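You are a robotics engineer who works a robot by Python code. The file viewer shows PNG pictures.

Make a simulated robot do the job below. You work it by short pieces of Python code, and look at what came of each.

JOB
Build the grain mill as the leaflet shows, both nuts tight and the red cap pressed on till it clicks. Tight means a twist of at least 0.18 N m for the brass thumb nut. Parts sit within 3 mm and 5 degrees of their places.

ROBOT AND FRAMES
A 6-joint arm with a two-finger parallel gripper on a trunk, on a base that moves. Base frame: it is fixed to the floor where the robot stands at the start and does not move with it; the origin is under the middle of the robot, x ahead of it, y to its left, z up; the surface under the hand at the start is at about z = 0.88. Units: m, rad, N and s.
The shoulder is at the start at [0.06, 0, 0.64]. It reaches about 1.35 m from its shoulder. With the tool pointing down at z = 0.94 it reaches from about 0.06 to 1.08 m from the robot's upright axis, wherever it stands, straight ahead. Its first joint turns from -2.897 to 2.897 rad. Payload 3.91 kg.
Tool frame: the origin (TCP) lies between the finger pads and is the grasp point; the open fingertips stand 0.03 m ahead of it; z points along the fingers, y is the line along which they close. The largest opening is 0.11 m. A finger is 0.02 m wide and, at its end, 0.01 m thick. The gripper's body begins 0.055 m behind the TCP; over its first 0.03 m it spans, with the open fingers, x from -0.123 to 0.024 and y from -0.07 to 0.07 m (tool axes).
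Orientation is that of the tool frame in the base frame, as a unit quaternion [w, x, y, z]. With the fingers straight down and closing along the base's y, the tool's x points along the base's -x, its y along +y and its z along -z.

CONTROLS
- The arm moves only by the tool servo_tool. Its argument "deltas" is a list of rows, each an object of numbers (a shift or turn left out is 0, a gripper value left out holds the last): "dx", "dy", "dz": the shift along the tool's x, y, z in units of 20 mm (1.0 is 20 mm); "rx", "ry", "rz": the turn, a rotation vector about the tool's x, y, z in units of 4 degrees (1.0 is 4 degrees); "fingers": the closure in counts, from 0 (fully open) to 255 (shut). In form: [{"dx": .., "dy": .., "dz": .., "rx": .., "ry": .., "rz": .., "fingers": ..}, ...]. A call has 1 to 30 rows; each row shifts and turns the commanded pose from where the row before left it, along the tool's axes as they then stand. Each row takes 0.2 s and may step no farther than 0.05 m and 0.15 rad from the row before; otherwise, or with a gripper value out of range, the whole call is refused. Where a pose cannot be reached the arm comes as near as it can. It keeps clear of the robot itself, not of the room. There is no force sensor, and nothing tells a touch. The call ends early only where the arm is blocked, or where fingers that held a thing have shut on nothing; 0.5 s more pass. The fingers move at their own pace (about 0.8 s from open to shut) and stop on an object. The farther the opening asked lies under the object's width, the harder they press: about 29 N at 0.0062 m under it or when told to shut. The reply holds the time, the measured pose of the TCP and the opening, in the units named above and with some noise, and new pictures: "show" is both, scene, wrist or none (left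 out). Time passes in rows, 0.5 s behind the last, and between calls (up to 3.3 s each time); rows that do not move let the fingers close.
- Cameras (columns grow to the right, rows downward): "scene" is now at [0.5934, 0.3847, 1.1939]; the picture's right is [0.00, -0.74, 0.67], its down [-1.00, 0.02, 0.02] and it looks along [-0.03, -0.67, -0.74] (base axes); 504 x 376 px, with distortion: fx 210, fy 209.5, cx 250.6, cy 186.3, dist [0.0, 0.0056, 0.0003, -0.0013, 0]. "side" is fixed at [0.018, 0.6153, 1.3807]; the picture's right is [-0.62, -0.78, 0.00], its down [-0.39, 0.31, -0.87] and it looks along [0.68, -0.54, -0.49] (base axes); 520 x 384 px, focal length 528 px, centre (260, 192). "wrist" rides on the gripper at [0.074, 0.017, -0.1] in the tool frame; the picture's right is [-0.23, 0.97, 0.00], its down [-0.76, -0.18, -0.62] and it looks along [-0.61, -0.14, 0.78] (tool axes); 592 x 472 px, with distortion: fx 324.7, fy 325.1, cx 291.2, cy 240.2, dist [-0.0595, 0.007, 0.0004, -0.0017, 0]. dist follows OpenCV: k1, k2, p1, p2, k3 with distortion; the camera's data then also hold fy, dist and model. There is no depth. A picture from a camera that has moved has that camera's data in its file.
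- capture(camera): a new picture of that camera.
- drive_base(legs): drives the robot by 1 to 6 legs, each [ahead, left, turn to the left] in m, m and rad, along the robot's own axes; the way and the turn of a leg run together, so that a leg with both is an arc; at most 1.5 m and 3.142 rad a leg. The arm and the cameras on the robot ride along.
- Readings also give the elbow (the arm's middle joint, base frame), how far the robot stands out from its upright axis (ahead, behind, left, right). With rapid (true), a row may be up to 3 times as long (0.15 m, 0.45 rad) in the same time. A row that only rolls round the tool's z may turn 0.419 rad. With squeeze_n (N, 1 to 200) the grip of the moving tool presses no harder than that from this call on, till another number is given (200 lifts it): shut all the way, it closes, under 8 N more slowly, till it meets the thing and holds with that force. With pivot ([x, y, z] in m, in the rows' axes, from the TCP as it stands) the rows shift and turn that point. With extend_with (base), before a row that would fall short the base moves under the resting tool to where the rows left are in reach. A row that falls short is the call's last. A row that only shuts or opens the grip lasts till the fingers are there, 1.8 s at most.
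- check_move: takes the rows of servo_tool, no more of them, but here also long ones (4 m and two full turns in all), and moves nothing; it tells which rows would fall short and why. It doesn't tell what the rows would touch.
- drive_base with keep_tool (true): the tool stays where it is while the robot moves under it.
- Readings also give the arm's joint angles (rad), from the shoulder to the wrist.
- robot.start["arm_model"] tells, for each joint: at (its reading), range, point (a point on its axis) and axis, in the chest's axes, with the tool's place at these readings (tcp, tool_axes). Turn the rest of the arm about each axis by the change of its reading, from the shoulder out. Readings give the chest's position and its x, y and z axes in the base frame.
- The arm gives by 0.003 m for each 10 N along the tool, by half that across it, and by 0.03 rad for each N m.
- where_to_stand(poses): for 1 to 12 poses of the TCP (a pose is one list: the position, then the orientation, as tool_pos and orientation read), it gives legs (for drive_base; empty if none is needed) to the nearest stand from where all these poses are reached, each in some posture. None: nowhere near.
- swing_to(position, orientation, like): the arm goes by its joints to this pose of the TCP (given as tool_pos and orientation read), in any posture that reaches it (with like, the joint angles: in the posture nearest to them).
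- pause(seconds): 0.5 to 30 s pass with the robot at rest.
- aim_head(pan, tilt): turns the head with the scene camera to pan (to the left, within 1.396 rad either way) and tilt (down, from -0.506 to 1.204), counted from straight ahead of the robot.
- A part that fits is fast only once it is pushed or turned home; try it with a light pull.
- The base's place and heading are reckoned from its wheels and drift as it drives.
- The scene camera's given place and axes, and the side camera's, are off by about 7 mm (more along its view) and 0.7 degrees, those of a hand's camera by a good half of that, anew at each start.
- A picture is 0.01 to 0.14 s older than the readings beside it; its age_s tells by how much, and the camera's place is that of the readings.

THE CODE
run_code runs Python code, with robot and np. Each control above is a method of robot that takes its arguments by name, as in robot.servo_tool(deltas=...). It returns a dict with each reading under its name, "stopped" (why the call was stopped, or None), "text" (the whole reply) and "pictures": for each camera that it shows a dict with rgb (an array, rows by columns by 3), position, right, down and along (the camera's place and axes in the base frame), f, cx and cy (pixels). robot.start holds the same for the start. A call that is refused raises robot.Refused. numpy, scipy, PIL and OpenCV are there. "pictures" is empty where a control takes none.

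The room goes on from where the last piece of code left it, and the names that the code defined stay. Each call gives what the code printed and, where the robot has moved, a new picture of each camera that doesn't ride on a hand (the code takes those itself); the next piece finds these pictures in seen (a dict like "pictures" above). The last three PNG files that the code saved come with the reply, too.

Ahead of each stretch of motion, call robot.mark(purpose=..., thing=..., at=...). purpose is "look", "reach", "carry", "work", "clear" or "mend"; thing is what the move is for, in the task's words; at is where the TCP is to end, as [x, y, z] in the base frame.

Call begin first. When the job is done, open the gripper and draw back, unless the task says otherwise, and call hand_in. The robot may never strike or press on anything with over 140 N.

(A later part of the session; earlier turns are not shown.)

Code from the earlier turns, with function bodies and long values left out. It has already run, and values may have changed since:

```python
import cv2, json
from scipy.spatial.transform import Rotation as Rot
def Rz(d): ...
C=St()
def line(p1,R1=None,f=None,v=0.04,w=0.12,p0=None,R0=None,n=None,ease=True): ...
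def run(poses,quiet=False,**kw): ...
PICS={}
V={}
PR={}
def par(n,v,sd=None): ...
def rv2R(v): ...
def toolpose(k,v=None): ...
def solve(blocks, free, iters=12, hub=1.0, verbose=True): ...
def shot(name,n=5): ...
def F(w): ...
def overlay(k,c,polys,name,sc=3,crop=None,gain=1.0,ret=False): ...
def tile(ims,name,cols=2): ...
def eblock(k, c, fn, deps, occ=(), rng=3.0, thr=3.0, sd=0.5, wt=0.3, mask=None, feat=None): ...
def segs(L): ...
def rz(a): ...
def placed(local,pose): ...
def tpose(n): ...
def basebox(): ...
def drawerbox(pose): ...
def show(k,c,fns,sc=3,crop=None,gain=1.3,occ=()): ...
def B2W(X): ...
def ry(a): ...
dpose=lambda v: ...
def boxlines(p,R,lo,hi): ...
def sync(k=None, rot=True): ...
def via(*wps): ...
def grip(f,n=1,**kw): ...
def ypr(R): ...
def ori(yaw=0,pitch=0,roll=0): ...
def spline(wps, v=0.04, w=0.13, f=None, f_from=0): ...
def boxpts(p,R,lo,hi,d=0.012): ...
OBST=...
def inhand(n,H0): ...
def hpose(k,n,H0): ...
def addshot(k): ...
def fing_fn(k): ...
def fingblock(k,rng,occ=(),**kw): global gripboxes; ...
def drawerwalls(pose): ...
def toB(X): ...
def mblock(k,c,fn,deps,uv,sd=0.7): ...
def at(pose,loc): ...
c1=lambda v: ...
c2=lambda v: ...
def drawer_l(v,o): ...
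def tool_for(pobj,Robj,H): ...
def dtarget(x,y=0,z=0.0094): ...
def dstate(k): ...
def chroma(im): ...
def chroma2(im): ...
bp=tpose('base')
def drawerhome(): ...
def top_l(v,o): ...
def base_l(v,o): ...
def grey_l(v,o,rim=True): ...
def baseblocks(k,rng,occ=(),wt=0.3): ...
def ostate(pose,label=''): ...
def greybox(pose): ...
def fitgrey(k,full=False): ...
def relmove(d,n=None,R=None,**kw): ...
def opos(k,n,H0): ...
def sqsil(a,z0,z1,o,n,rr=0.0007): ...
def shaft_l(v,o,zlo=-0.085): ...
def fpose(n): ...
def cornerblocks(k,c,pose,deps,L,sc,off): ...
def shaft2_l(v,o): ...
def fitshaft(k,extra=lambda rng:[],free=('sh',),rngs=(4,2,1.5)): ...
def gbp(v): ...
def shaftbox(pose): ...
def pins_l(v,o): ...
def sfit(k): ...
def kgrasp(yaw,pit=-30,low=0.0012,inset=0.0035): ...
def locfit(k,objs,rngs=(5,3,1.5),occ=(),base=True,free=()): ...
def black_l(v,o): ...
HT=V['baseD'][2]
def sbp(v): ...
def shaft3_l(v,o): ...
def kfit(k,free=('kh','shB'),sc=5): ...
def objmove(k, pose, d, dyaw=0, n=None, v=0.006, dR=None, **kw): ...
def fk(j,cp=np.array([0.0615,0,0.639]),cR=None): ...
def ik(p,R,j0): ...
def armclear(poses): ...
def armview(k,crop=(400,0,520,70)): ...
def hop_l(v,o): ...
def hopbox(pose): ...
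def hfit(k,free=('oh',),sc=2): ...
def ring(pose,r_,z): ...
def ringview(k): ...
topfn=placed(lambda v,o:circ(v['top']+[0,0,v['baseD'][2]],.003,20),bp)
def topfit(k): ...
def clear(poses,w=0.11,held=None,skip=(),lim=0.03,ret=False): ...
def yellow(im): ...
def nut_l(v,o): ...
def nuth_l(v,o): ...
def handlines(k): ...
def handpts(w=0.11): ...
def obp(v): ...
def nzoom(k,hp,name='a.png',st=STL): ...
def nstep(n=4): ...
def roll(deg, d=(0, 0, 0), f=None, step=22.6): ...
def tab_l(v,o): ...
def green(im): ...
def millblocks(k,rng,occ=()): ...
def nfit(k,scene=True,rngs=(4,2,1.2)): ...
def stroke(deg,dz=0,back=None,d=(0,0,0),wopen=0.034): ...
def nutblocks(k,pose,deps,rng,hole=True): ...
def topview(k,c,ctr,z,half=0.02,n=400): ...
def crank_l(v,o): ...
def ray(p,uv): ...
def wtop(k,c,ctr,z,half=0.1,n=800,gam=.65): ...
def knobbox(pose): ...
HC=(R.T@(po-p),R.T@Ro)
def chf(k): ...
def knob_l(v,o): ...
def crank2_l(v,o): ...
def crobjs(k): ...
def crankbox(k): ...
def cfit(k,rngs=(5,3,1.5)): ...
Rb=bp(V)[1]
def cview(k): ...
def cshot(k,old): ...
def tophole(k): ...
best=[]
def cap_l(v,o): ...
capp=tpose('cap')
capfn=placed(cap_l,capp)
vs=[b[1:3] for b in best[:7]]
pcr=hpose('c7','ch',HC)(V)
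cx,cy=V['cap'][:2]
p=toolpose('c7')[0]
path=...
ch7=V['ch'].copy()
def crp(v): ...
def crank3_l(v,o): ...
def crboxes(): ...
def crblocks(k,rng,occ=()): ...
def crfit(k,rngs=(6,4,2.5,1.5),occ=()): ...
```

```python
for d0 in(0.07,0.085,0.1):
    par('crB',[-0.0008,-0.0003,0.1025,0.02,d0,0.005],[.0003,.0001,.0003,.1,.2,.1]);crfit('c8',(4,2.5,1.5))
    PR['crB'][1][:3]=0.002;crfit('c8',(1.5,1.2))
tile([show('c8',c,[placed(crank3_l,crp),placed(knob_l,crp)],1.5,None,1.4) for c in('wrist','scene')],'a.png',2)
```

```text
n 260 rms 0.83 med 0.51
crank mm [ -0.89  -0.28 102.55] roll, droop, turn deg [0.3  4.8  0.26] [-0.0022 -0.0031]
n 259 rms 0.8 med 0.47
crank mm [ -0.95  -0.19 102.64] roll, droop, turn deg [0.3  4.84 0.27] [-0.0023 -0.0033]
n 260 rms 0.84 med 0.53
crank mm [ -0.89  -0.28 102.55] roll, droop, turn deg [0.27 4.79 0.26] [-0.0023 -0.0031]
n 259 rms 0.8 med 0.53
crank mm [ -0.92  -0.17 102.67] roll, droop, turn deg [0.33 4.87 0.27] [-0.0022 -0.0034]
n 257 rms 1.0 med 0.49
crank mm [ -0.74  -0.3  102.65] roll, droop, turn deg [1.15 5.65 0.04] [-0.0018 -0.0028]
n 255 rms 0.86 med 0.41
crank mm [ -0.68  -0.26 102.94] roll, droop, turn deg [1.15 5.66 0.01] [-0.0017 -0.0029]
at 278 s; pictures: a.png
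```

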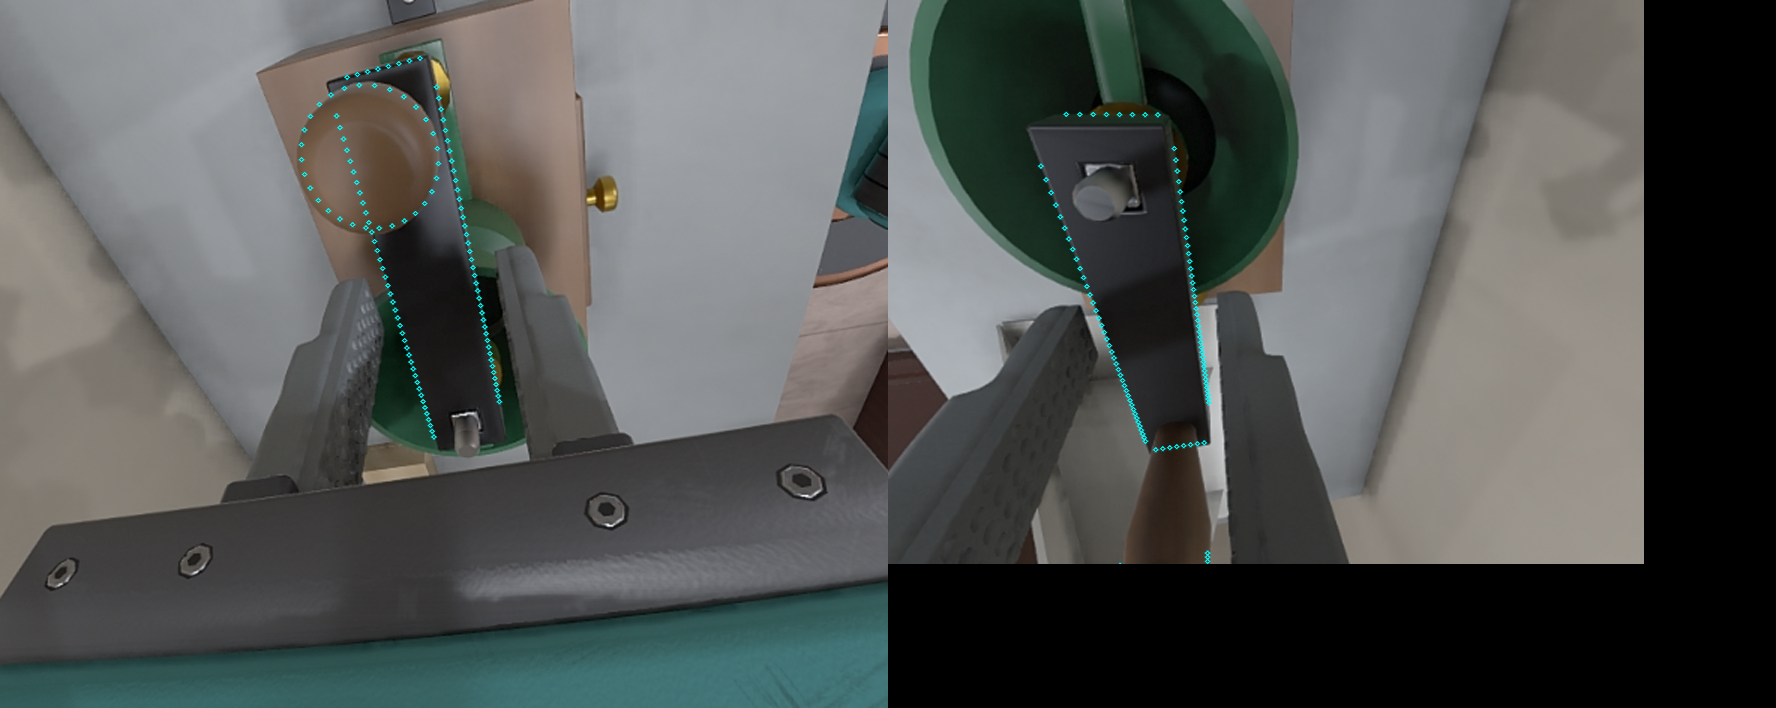

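```python
run(path[:3],quiet=True)
robot.mark(purpose='reach',thing='red cap',at=[cx,cy,0.9152])
run(path[3:])
shot('p0');V['h_p0'][:]=V['h_c8']
locfit('p0',[(capfn,['cap','capD'],())],rngs=(5,3,1.5),base=False,free=['cap'])
print(V['cap'],toolpose('p0')[0],ypr(toolpose('p0')[1]))
tile([show('p0',c,[capfn],1.5,None,1.2) for c in('wrist','scene')],'a.png',2)
```

```text
t 283.1 pos [0.4978 0.3217 0.9446] err mm [3.8 0.5 2.8] rot err deg [-0.12 -0.29 -0.53] open 0.0363 stopped None j [-0.637, -0.086, 0.0, 1.892, -0.009, 1.326, -1.035]
n 122 rms 0.76 med 0.32
p0 [-0.     -0.      0.0004  0.      0.      0.    ] [-0.0026 -0.0027]
[0.4931 0.3215 0.    ] [0.4974 0.3213 0.9448] [95.9278 -0.2541 -0.5135]
at 283 s; pictures: scene, side, a.png
```

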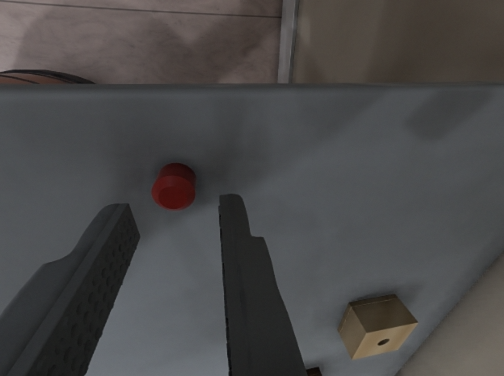

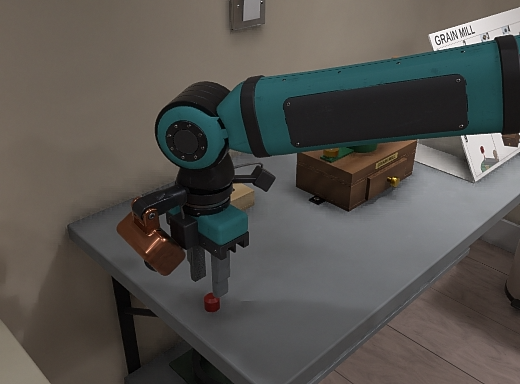

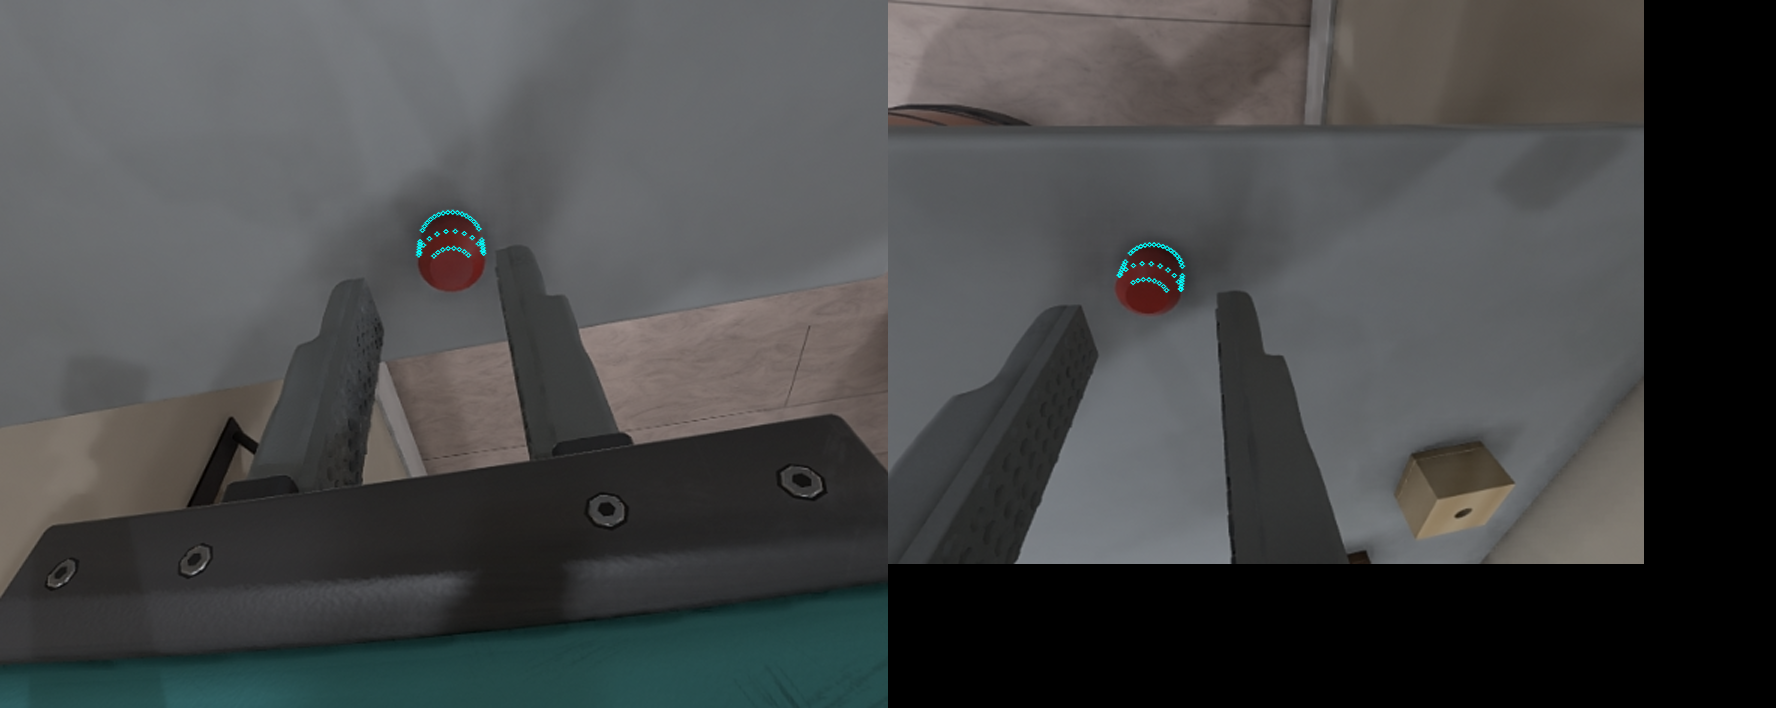

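```python
sync('p0')
run(via(([0.4942,0.3215,0.9150],ori(95.9),dict(v=0.012))))
grip(255)
shot('p1');V['h_p1'][:]=V['h_p0']
p,R=toolpose('p1');print(p,ypr(R))
po=capp(V)[0].copy();po-=R[:,1]*((po-p)@R[:,1]);HP=(R.T@(po-p),R.T@Rz(5.7));par('ph',np.zeros(6),[.002,.001,.001,.03,.03,1e-5])
def capo(k): return placed(cap_l,hpose(k,'ph',HP))
locfit('p1',[(capo('p1'),['ph'],())],base=False,free=['ph']);print(HP[0],V['ph'])
tile([show('p1','wrist',[capo('p1')],5,(220,130,380,270),1.3),show('p1','scene',[capo('p1')],5,(95,145,255,285),1.5)],'a.png',2)
```

```text
t 284.3 pos [0.4934 0.3198 0.9132] err mm [ 2.6 -1.6  1.2] rot err deg [-0.03 -0.16 -0.42] open 0.0363 stopped None j [-0.637, -0.08, 0.0, 1.944, 0.002, 1.276, -1.038]
t 284.9 pos [0.4928 0.3215 0.9141] err mm [2.  0.1 2.1] rot err deg [-0.03 -0.16 -0.5 ] open 0.0205 stopped None j [-0.639, -0.079, 0.0, 1.943, 0.002, 1.276, -1.037]
[0.493  0.3215 0.9136] [95.9404  0.0579  0.1693]
n 89 rms 0.94 med 0.42
p1 [ 0. -0.  0.  0. -0.  0.] [-0.0029 -0.0033]
[0.0001 0.     0.0338] [-0.0003  0.      0.0001 -0.0028 -0.0003  0.    ]
at 285 s; pictures: scene, side, a.png
```

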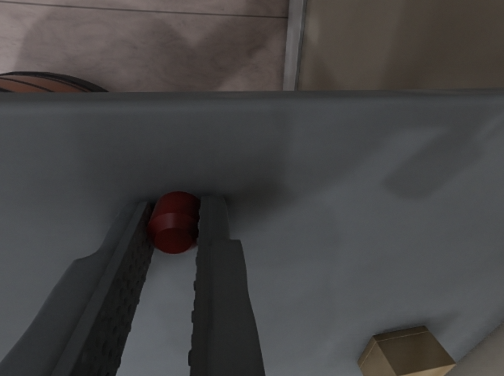

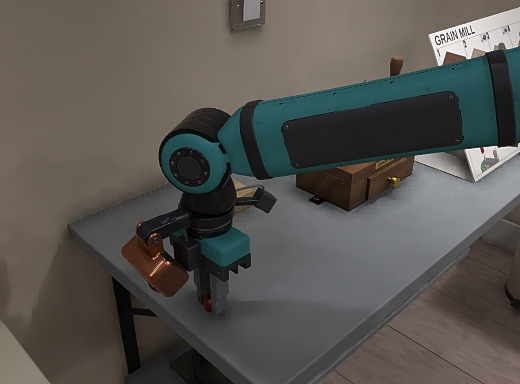

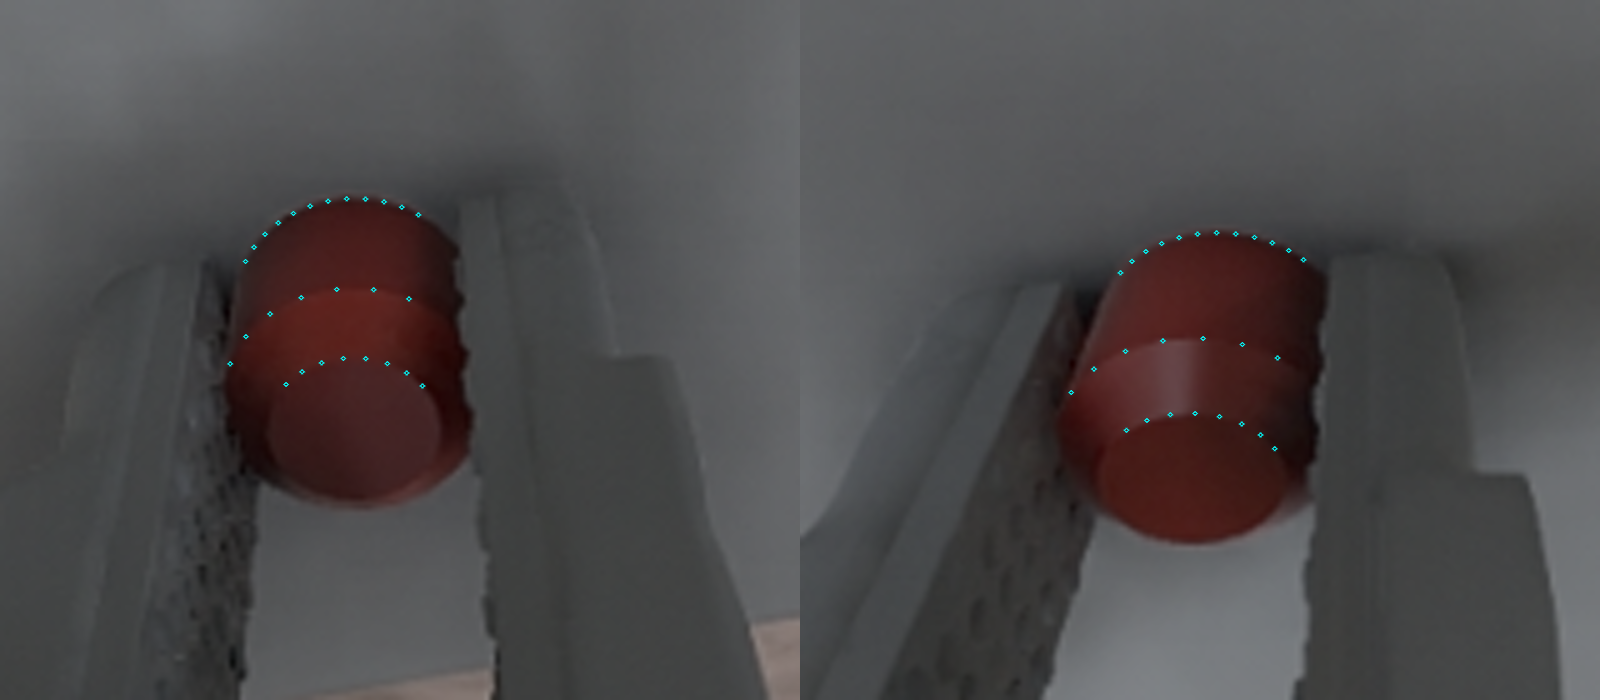

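```python
OBST.pop('cap',None);C.dp=np.array([-0.0005,0,0.002]);C.dR=Rot.from_rotvec(np.radians([0,0.2,-0.45])).as_matrix()@np.eye(3)
sync('c6');C.dp=np.array([-0.0005,0,0.002]);C.dR=toolpose('c6')[1]@PICS['c6']['cmd'][1].T
t,Q=inhand('ph',HP)(V);held=boxpts(t,Q,(-.011,-.011,0),(.011,.011,.02))
pt,Rt=tool_for(B2W(np.array([[-0.0009,-0.0007,HT+0.156]]))[0],Rb,(t,Q));print(pt,ypr(Rt))
path=spline([[0.494,0.318,0.95,95.9],[0.52,0.22,1.06,95.9],[0.595,-0.02,1.155,95.9],[*pt,95.9]],v=0.042)
clear(path,0.021,held,lim=0.03);armclear(path)
robot.mark(purpose='carry',thing='red cap',at=(pt-[0,0,0.036]).tolist())
run(path)
shot('p2');V['h_p2'][:]=V['h_p1']
def capbox(k): return [(hpose(k,'ph',HP)(V)[0],hpose(k,'ph',HP)(V)[1]@Rz(a),(-.0115,-.005,0),(.0115,.005,.0205)) for a in(0,45,90,135)]
def pfit(k,rngs=(5,3,1.5),crank=True):
    PR['crB']=(V['crB'].copy(),np.array([.001,.001,.001,.05,.1,.05]))
    for rng in rngs:
        oc=capbox(k)
        bl=[eblock(k,c,capo(k),['ph','s_'+k],(),rng) for c in('wrist','scene')]+crblocks(k,rng,oc)+millblocks(k,min(rng,3),crboxes()+oc)+[fingblock(k,min(rng,3),oc,wt=.15)]
        solve(bl,['ph','crB','s_'+k,'h_'+k,'o_'+k],hub=rng/1.5,verbose=rng==rngs[-1])
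    print('s',V['s_'+k][:3],'h',V['h_'+k],'ph',V['ph']);ostate(hpose(k,'ph',HP),'cap')
    print('crank mm',np.round(V['crB'][:3]*1000,2),'roll, droop, turn deg',np.round(np.degrees(V['crB'][3:]),2))
def pview(k):
    fn=[capo(k),placed(crank3_l,crp),placed(knob_l,crp)]
    tile([show(k,'wrist',fn,2.4,(170,0,420,270),1.4),show(k,'scene',fn,3,(75,110,285,325),1.5),overlay(k,'side',[],0,5,(315,25,435,155),1.3,1)],'a.png',3)
pfit('p2');V['top'][:]=[-0.0009,-0.0007,0.128]
for rng in(2.5,1.2): solve([eblock('p2',c,topfn,['top'],capbox('p2'),rng) for c in('wrist','scene')],['top'],verbose=False)
print(V['top']*1000);pview('p2')
tile([topview('p2',c,(0,0),0.128,0.0125,500) for c in('wrist','scene')],'b.png',2)
```

```text
[ 0.6227 -0.1096  1.1469] [95.9436  0.0404  0.0102]
16 rows; {('fing', 'table'): (0.02, 0), ('held', 'table'): (0.0161, 0), ('held', 'shaft2'): (0.0289, 15)}
forearm-leaflet (0.2157, 15)
t 289.3 pos [ 0.6226 -0.1089  1.1473] err mm [-0.6  0.7  2.4] rot err deg [-0.14  0.09 -0.3 ] open 0.0206 stopped None j [0.19, -0.023, 0.0, 1.454, -0.003, 1.702, -1.868]
n 247 rms 1.14 med 0.51
s [ 0.0003 -0.0001 -0.0001] h [-0.0003 -0.0031] ph [-0.0003 -0.0002  0.0002  0.0023  0.0003 -0.    ]
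cap in base mm [ -0.26  -0.34 156.74] rot xyz deg [-0.37 -0.56  0.04]
crank mm [ -0.53   0.51 102.79] roll, droop, turn deg [ 1.43  4.54 -0.35]
[ -1.0524  -0.1903 128.4779]
at 289 s; pictures: scene, side, a.png, b.png
```

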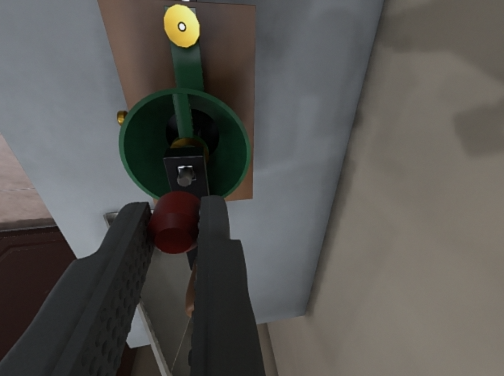

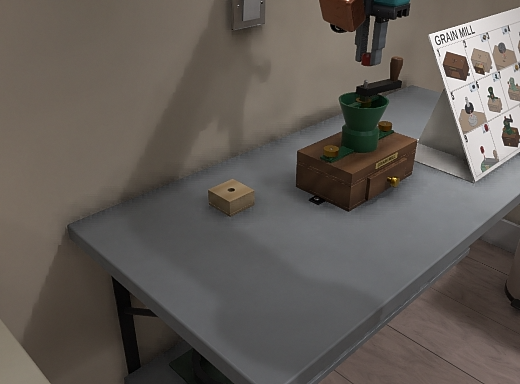

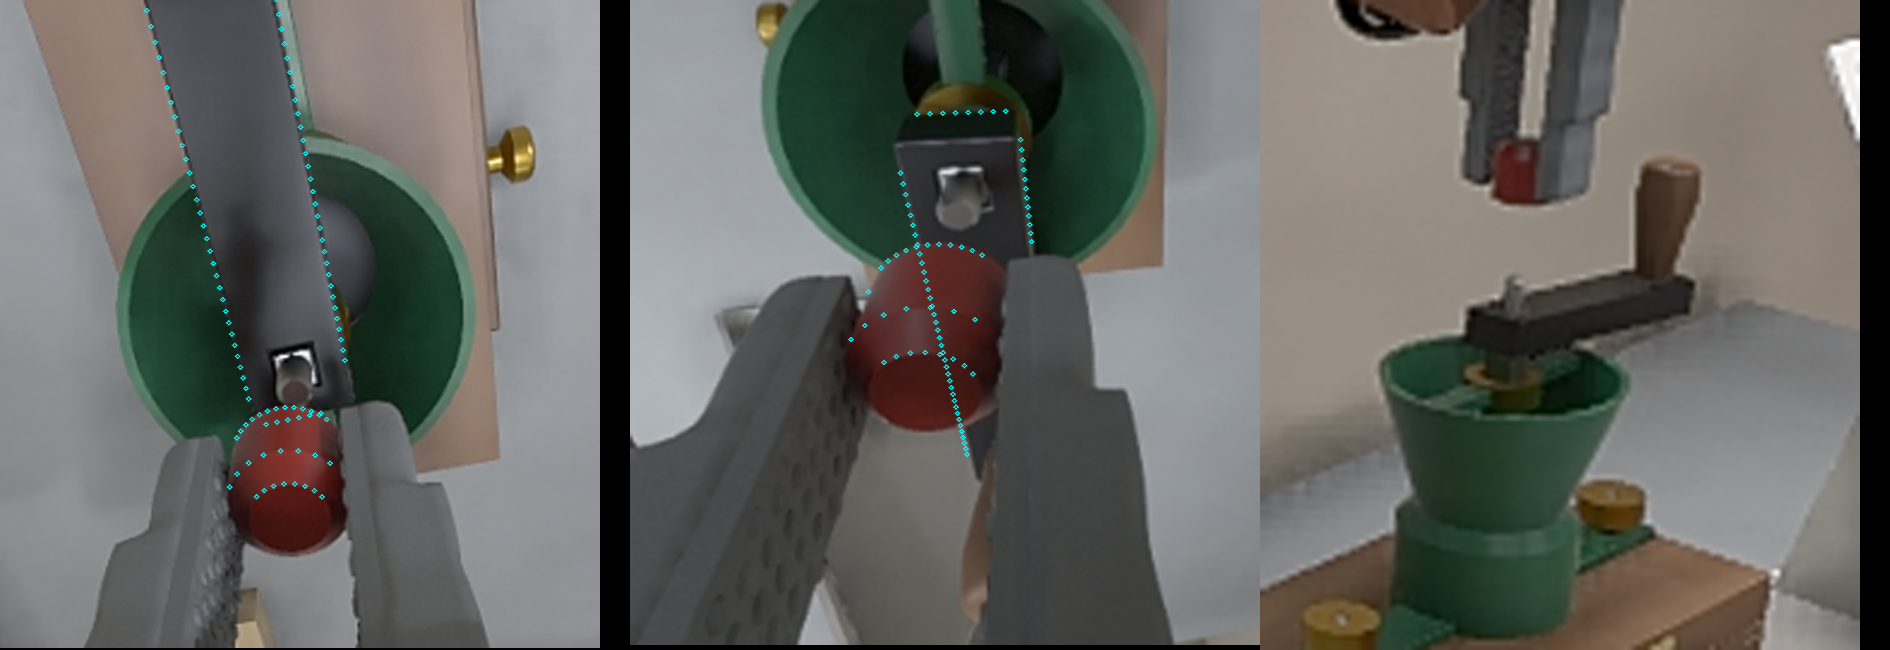

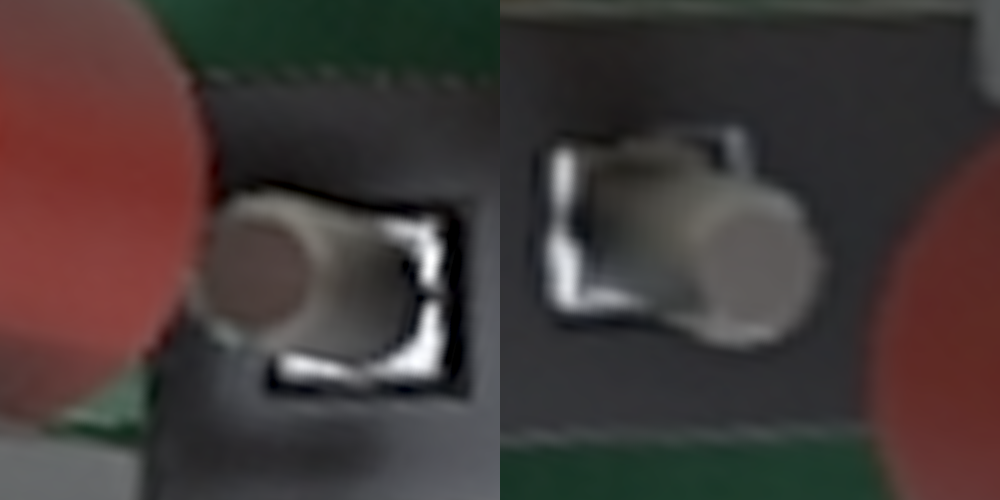

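```python
run(line(C.p+Rb@np.array([-0.0003,0,-0.0265]),v=0.009))
shot('p3');V['h_p3'][:]=V['h_p2'];pfit('p3');pview('p3')
```

```text
t 290.7 pos [ 0.6214 -0.1086  1.1207] err mm [-1.5  1.1  2.3] rot err deg [-0.14  0.09 -0.3 ] open 0.0206 stopped None j [0.19, -0.033, 0.0, 1.517, -0.003, 1.649, -1.866]
n 225 rms 1.2 med 0.52
s [-0.0001  0.     -0.0001] h [-0.0011 -0.0029] ph [-0.0003 -0.0001  0.0001  0.0011  0.0021  0.    ]
cap in base mm [ -1.42  -0.04 129.29] rot xyz deg [-0.47 -0.46  0.04]
crank mm [ -0.57  -0.02 102.11] roll, droop, turn deg [3.88 4.94 0.33]
at 291 s; pictures: scene, side, a.png
```

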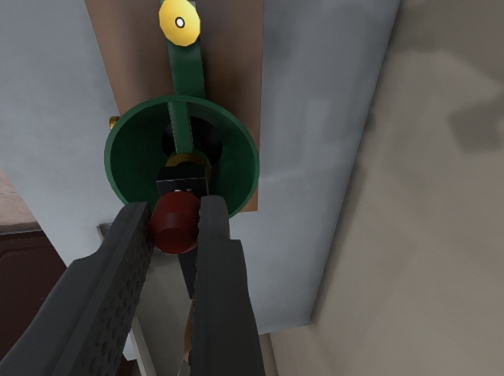

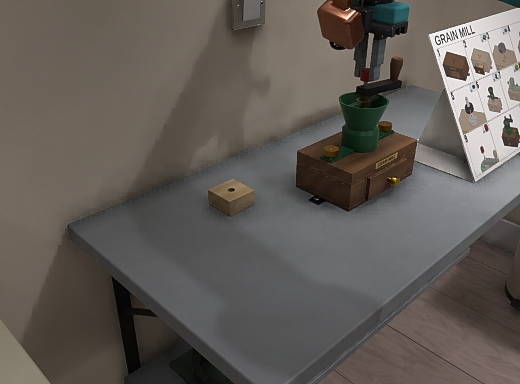

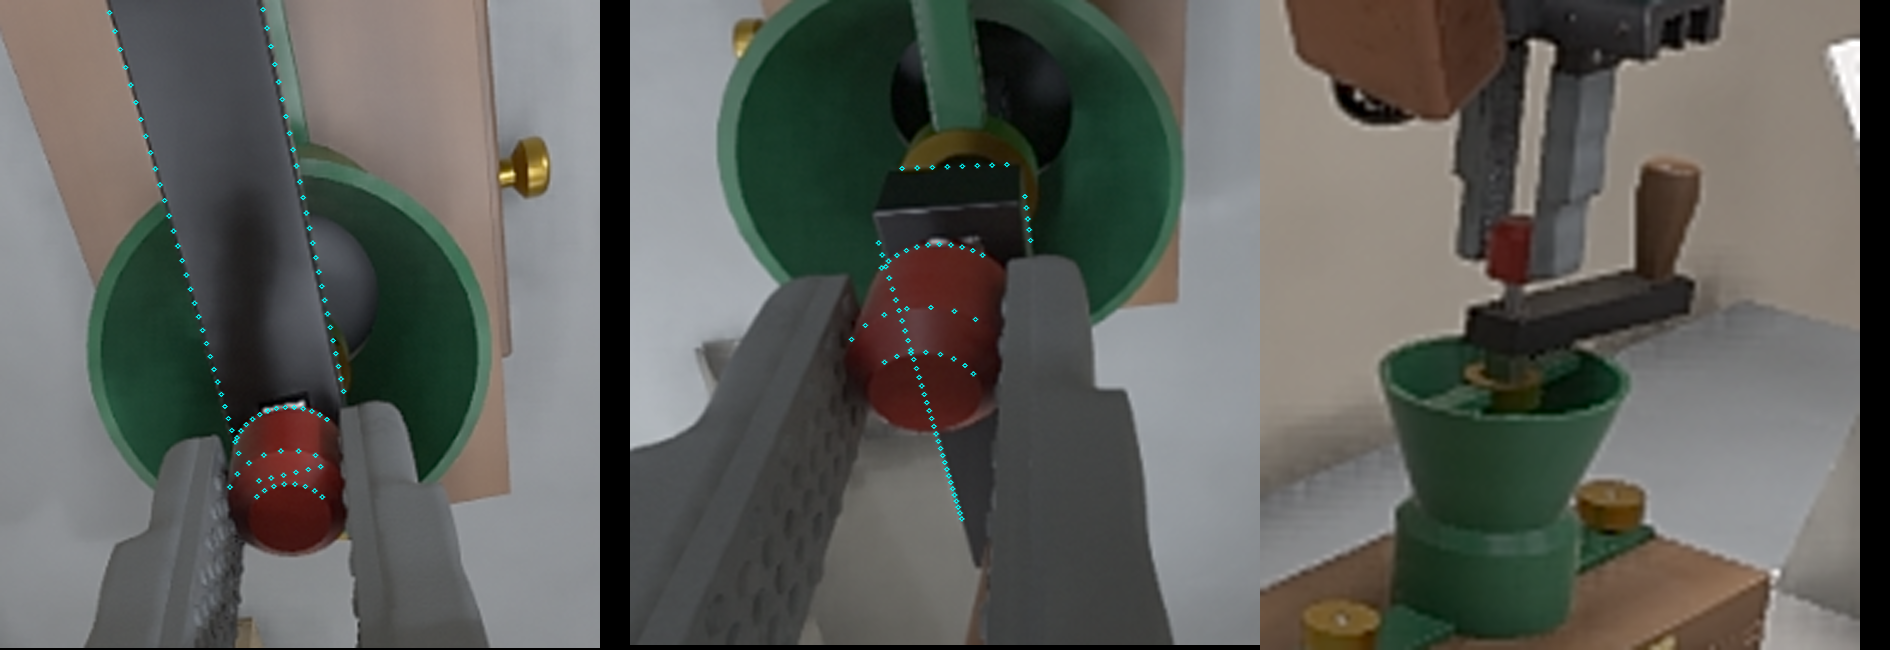

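```python
p0=C.p.copy();run([(p0+Rb@np.array([0.0003,-0.0001,z]),C.R,None) for z in(-0.0015,-0.004,-0.0065,-0.0085)])
shot('p4');V['h_p4'][:]=V['h_p3'];V['crB'][3]=0.01;pfit('p4');pview('p4')
```

```text
t 291.8 pos [ 0.6217 -0.1097  1.1118] err mm [-1.5  0.   1.9] rot err deg [ 0.02  0.1  -0.3 ] open 0.0206 stopped None j [0.192, -0.033, 0.0, 1.531, -0.002, 1.637, -1.868]
n 216 rms 1.18 med 0.56
s [ 0.0002 -0.     -0.    ] h [-0.001 -0.003] ph [-0.0003 -0.0001  0.0002 -0.0019  0.0005  0.    ]
cap in base mm [ -0.62  -1.03 121.75] rot xyz deg [-0.31 -0.28  0.03]
crank mm [ -0.62  -0.23 101.47] roll, droop, turn deg [1.82 4.67 0.06]
at 292 s; pictures: scene, side, a.png
```

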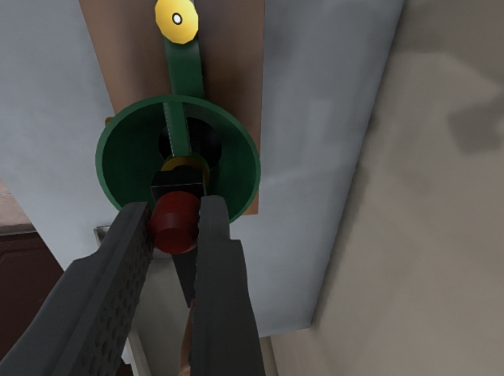

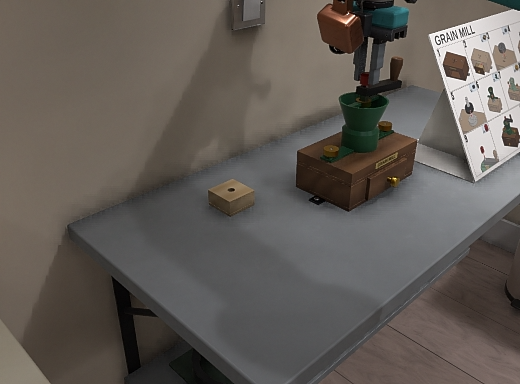

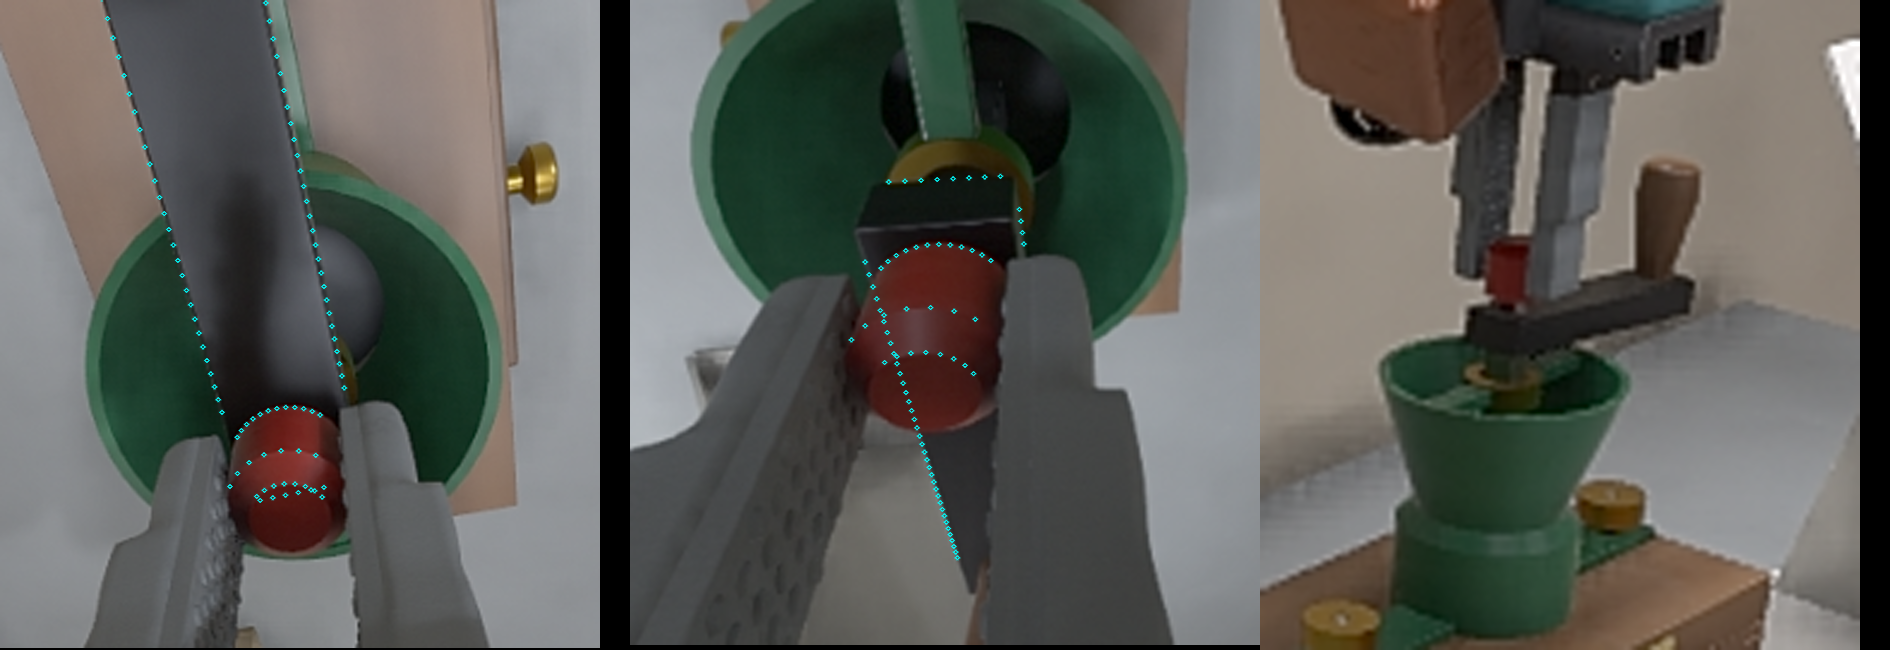

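```python
robot.mark(purpose='work',thing='red cap',at=[0.6225,-0.1095,1.106])
p0=C.p.copy();run([(p0+Rb@np.array([0,0.0002,z]),C.R,None) for z in(-0.0025,-0.005,-0.0075,-0.01,-0.012,-0.014)])
shot('p5');V['h_p5'][:]=V['h_p4']
tile([overlay(k,'side',[],0,7,(315,40,435,160),1.3,1) for k in('p4','p5')],'b.png',2)
V['crB'][2:5]=[0.102,0,0.01];pfit('p5');pview('p5')
```

```text
t 293.2 pos [ 0.6216 -0.1099  1.1068] err mm [-1.6 -0.3 10.9] rot err deg [-0.21 -0.15 -0.3 ] open 0.0206 stopped None j [0.19, -0.037, 0.0, 1.545, -0.003, 1.621, -1.866]
n 217 rms 1.09 med 0.51
s [0.0004 0.     0.0001] h [-0.0008 -0.0032] ph [-0.0004 -0.0001  0.0001 -0.0039 -0.0056 -0.    ]
cap in base mm [ -1.38  -0.48 116.29] rot xyz deg [-0.05 -0.43  0.02]
crank mm [ -1.48  -0.23 101.19] roll, droop, turn deg [1.95 4.25 0.6 ]
at 293 s; pictures: scene, side, b.png, a.png
```

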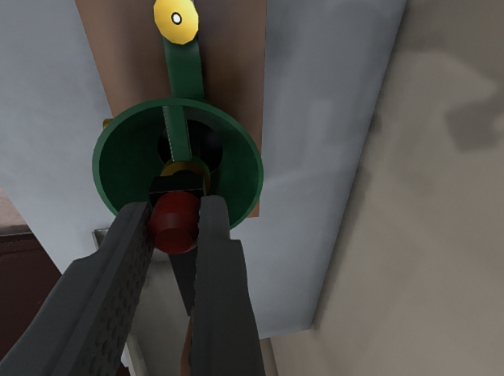

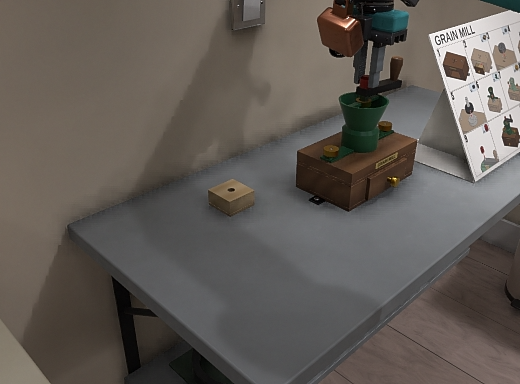

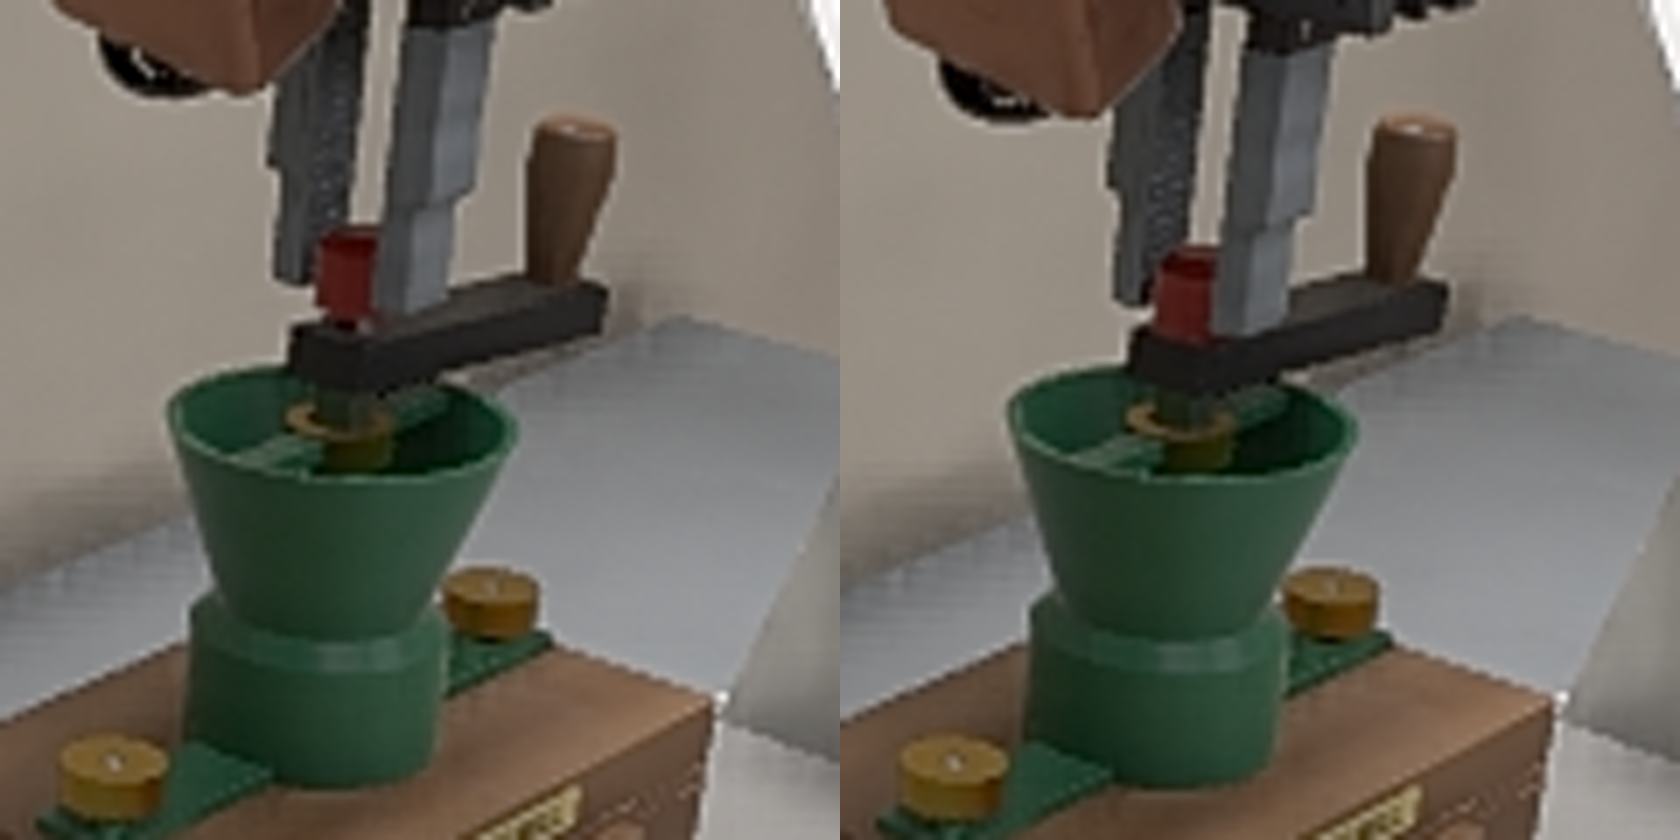

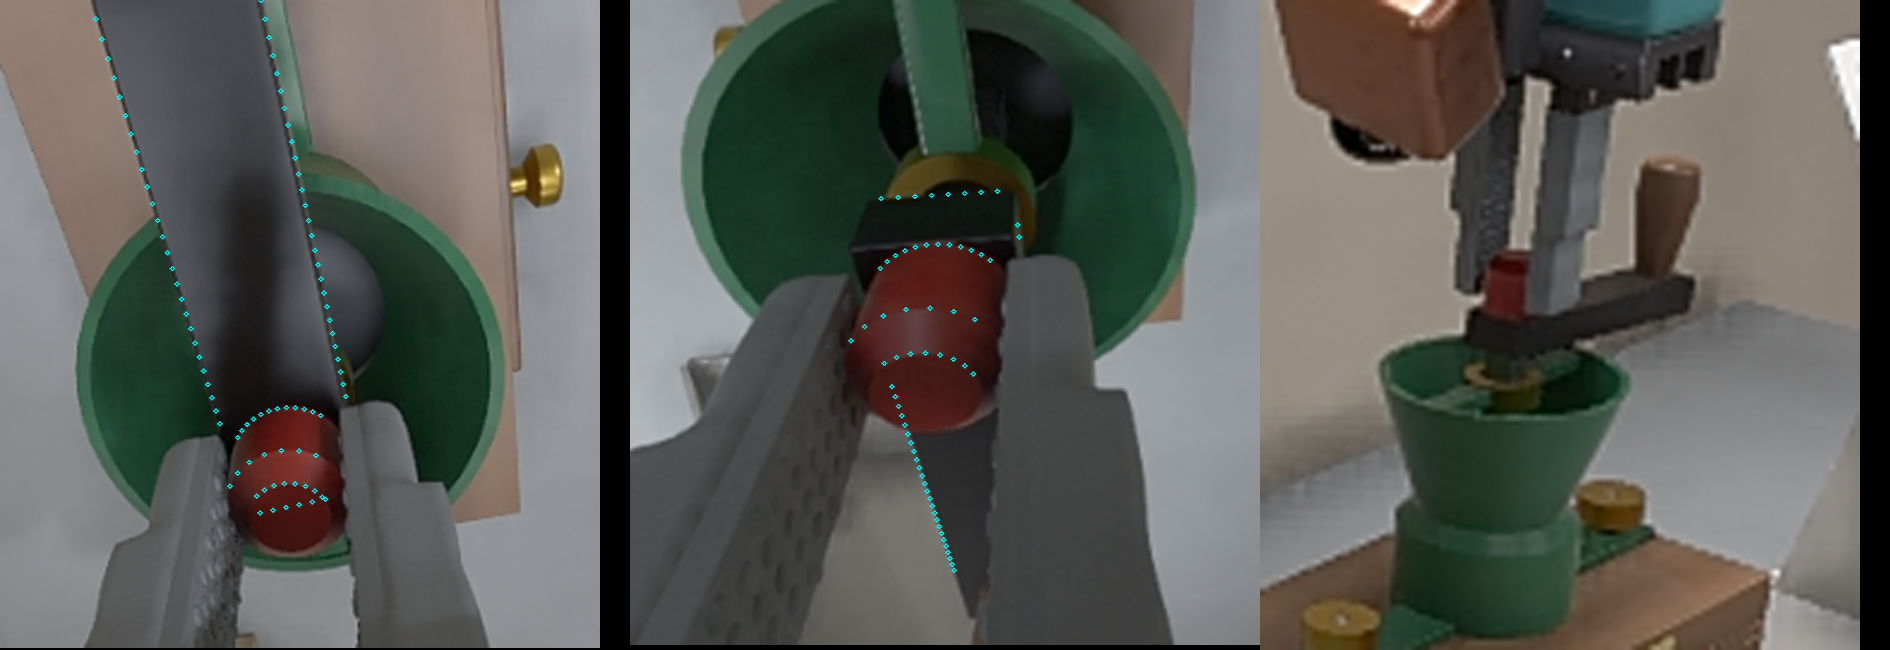

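```python
p0=C.p.copy();run([(p0+np.array([0,0,z]),C.R,None) for z in(0.004,0.008,0.0105,0.0125)])
shot('p6');V['h_p6'][:]=V['h_p5']
tile([overlay(k,'side',[],0,7,(315,40,435,160),1.3,1) for k in('p5','p6')],'b.png',2)
pfit('p6');pview('p6')
def sshift(k0,k1,box,c='side'):
    x0,y0,x1,y1=box;g=lambda k:cv2.GaussianBlur(PICS[k][c]['rgb'].astype(np.float32),(0,0),0.8)
    a,b=g(k0),g(k1);X,Y=np.meshgrid(np.arange(x0,x1,dtype=np.float32),np.arange(y0,y1,dtype=np.float32));A=a[y0:y1,x0:x1]
    from scipy.optimize import minimize
    from scipy.ndimage import map_coordinates
    def e(d):
        B=np.stack([map_coordinates(b[...,i],[Y+d[1],X+d[0]],order=1) for i in range(3)],-1);B*=A.mean()/B.mean();return ((A-B)**2).mean()
    r=min((minimize(e,[0.1,s],method='Nelder-Mead',options=dict(initial_simplex=[[0,s],[.5,s],[0,s+.5]],xatol=.01,fatol=.01)) for s in(0,-2,-4)),key=lambda r:r.fun);return np.round(r.x,2),round(r.fun,1)
for a,b in(('p4','p5'),('p5','p6')): print(a,b,'knob shift px',sshift(a,b,(388,52,407,72)))
```

```text
t 294.4 pos [ 0.6222 -0.1095  1.1092] err mm [-1.   0.1  0.8] rot err deg [-0.06  0.02 -0.3 ] open 0.0206 stopped None j [0.192, -0.037, 0.0, 1.538, -0.002, 1.63, -1.868]
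n 213 rms 1.03 med 0.54
s [ 0.0003  0.0001 -0.    ] h [-0.0007 -0.0033] ph [-0.0004 -0.0001  0.0002  0.0006 -0.0045 -0.    ]
cap in base mm [ -1.07  -0.54 118.76] rot xyz deg [ 0.01 -0.51  0.05]
crank mm [ -1.11  -1.15 101.86] roll, droop, turn deg [1.85 2.9  0.55]
p4 p5 knob shift px (array([-0.01, -0.11]), np.float64(2.0))
p5 p6 knob shift px (array([ 0.19, -1.26]), np.float64(5.1))
at 294 s; pictures: scene, side, b.png, a.png
```

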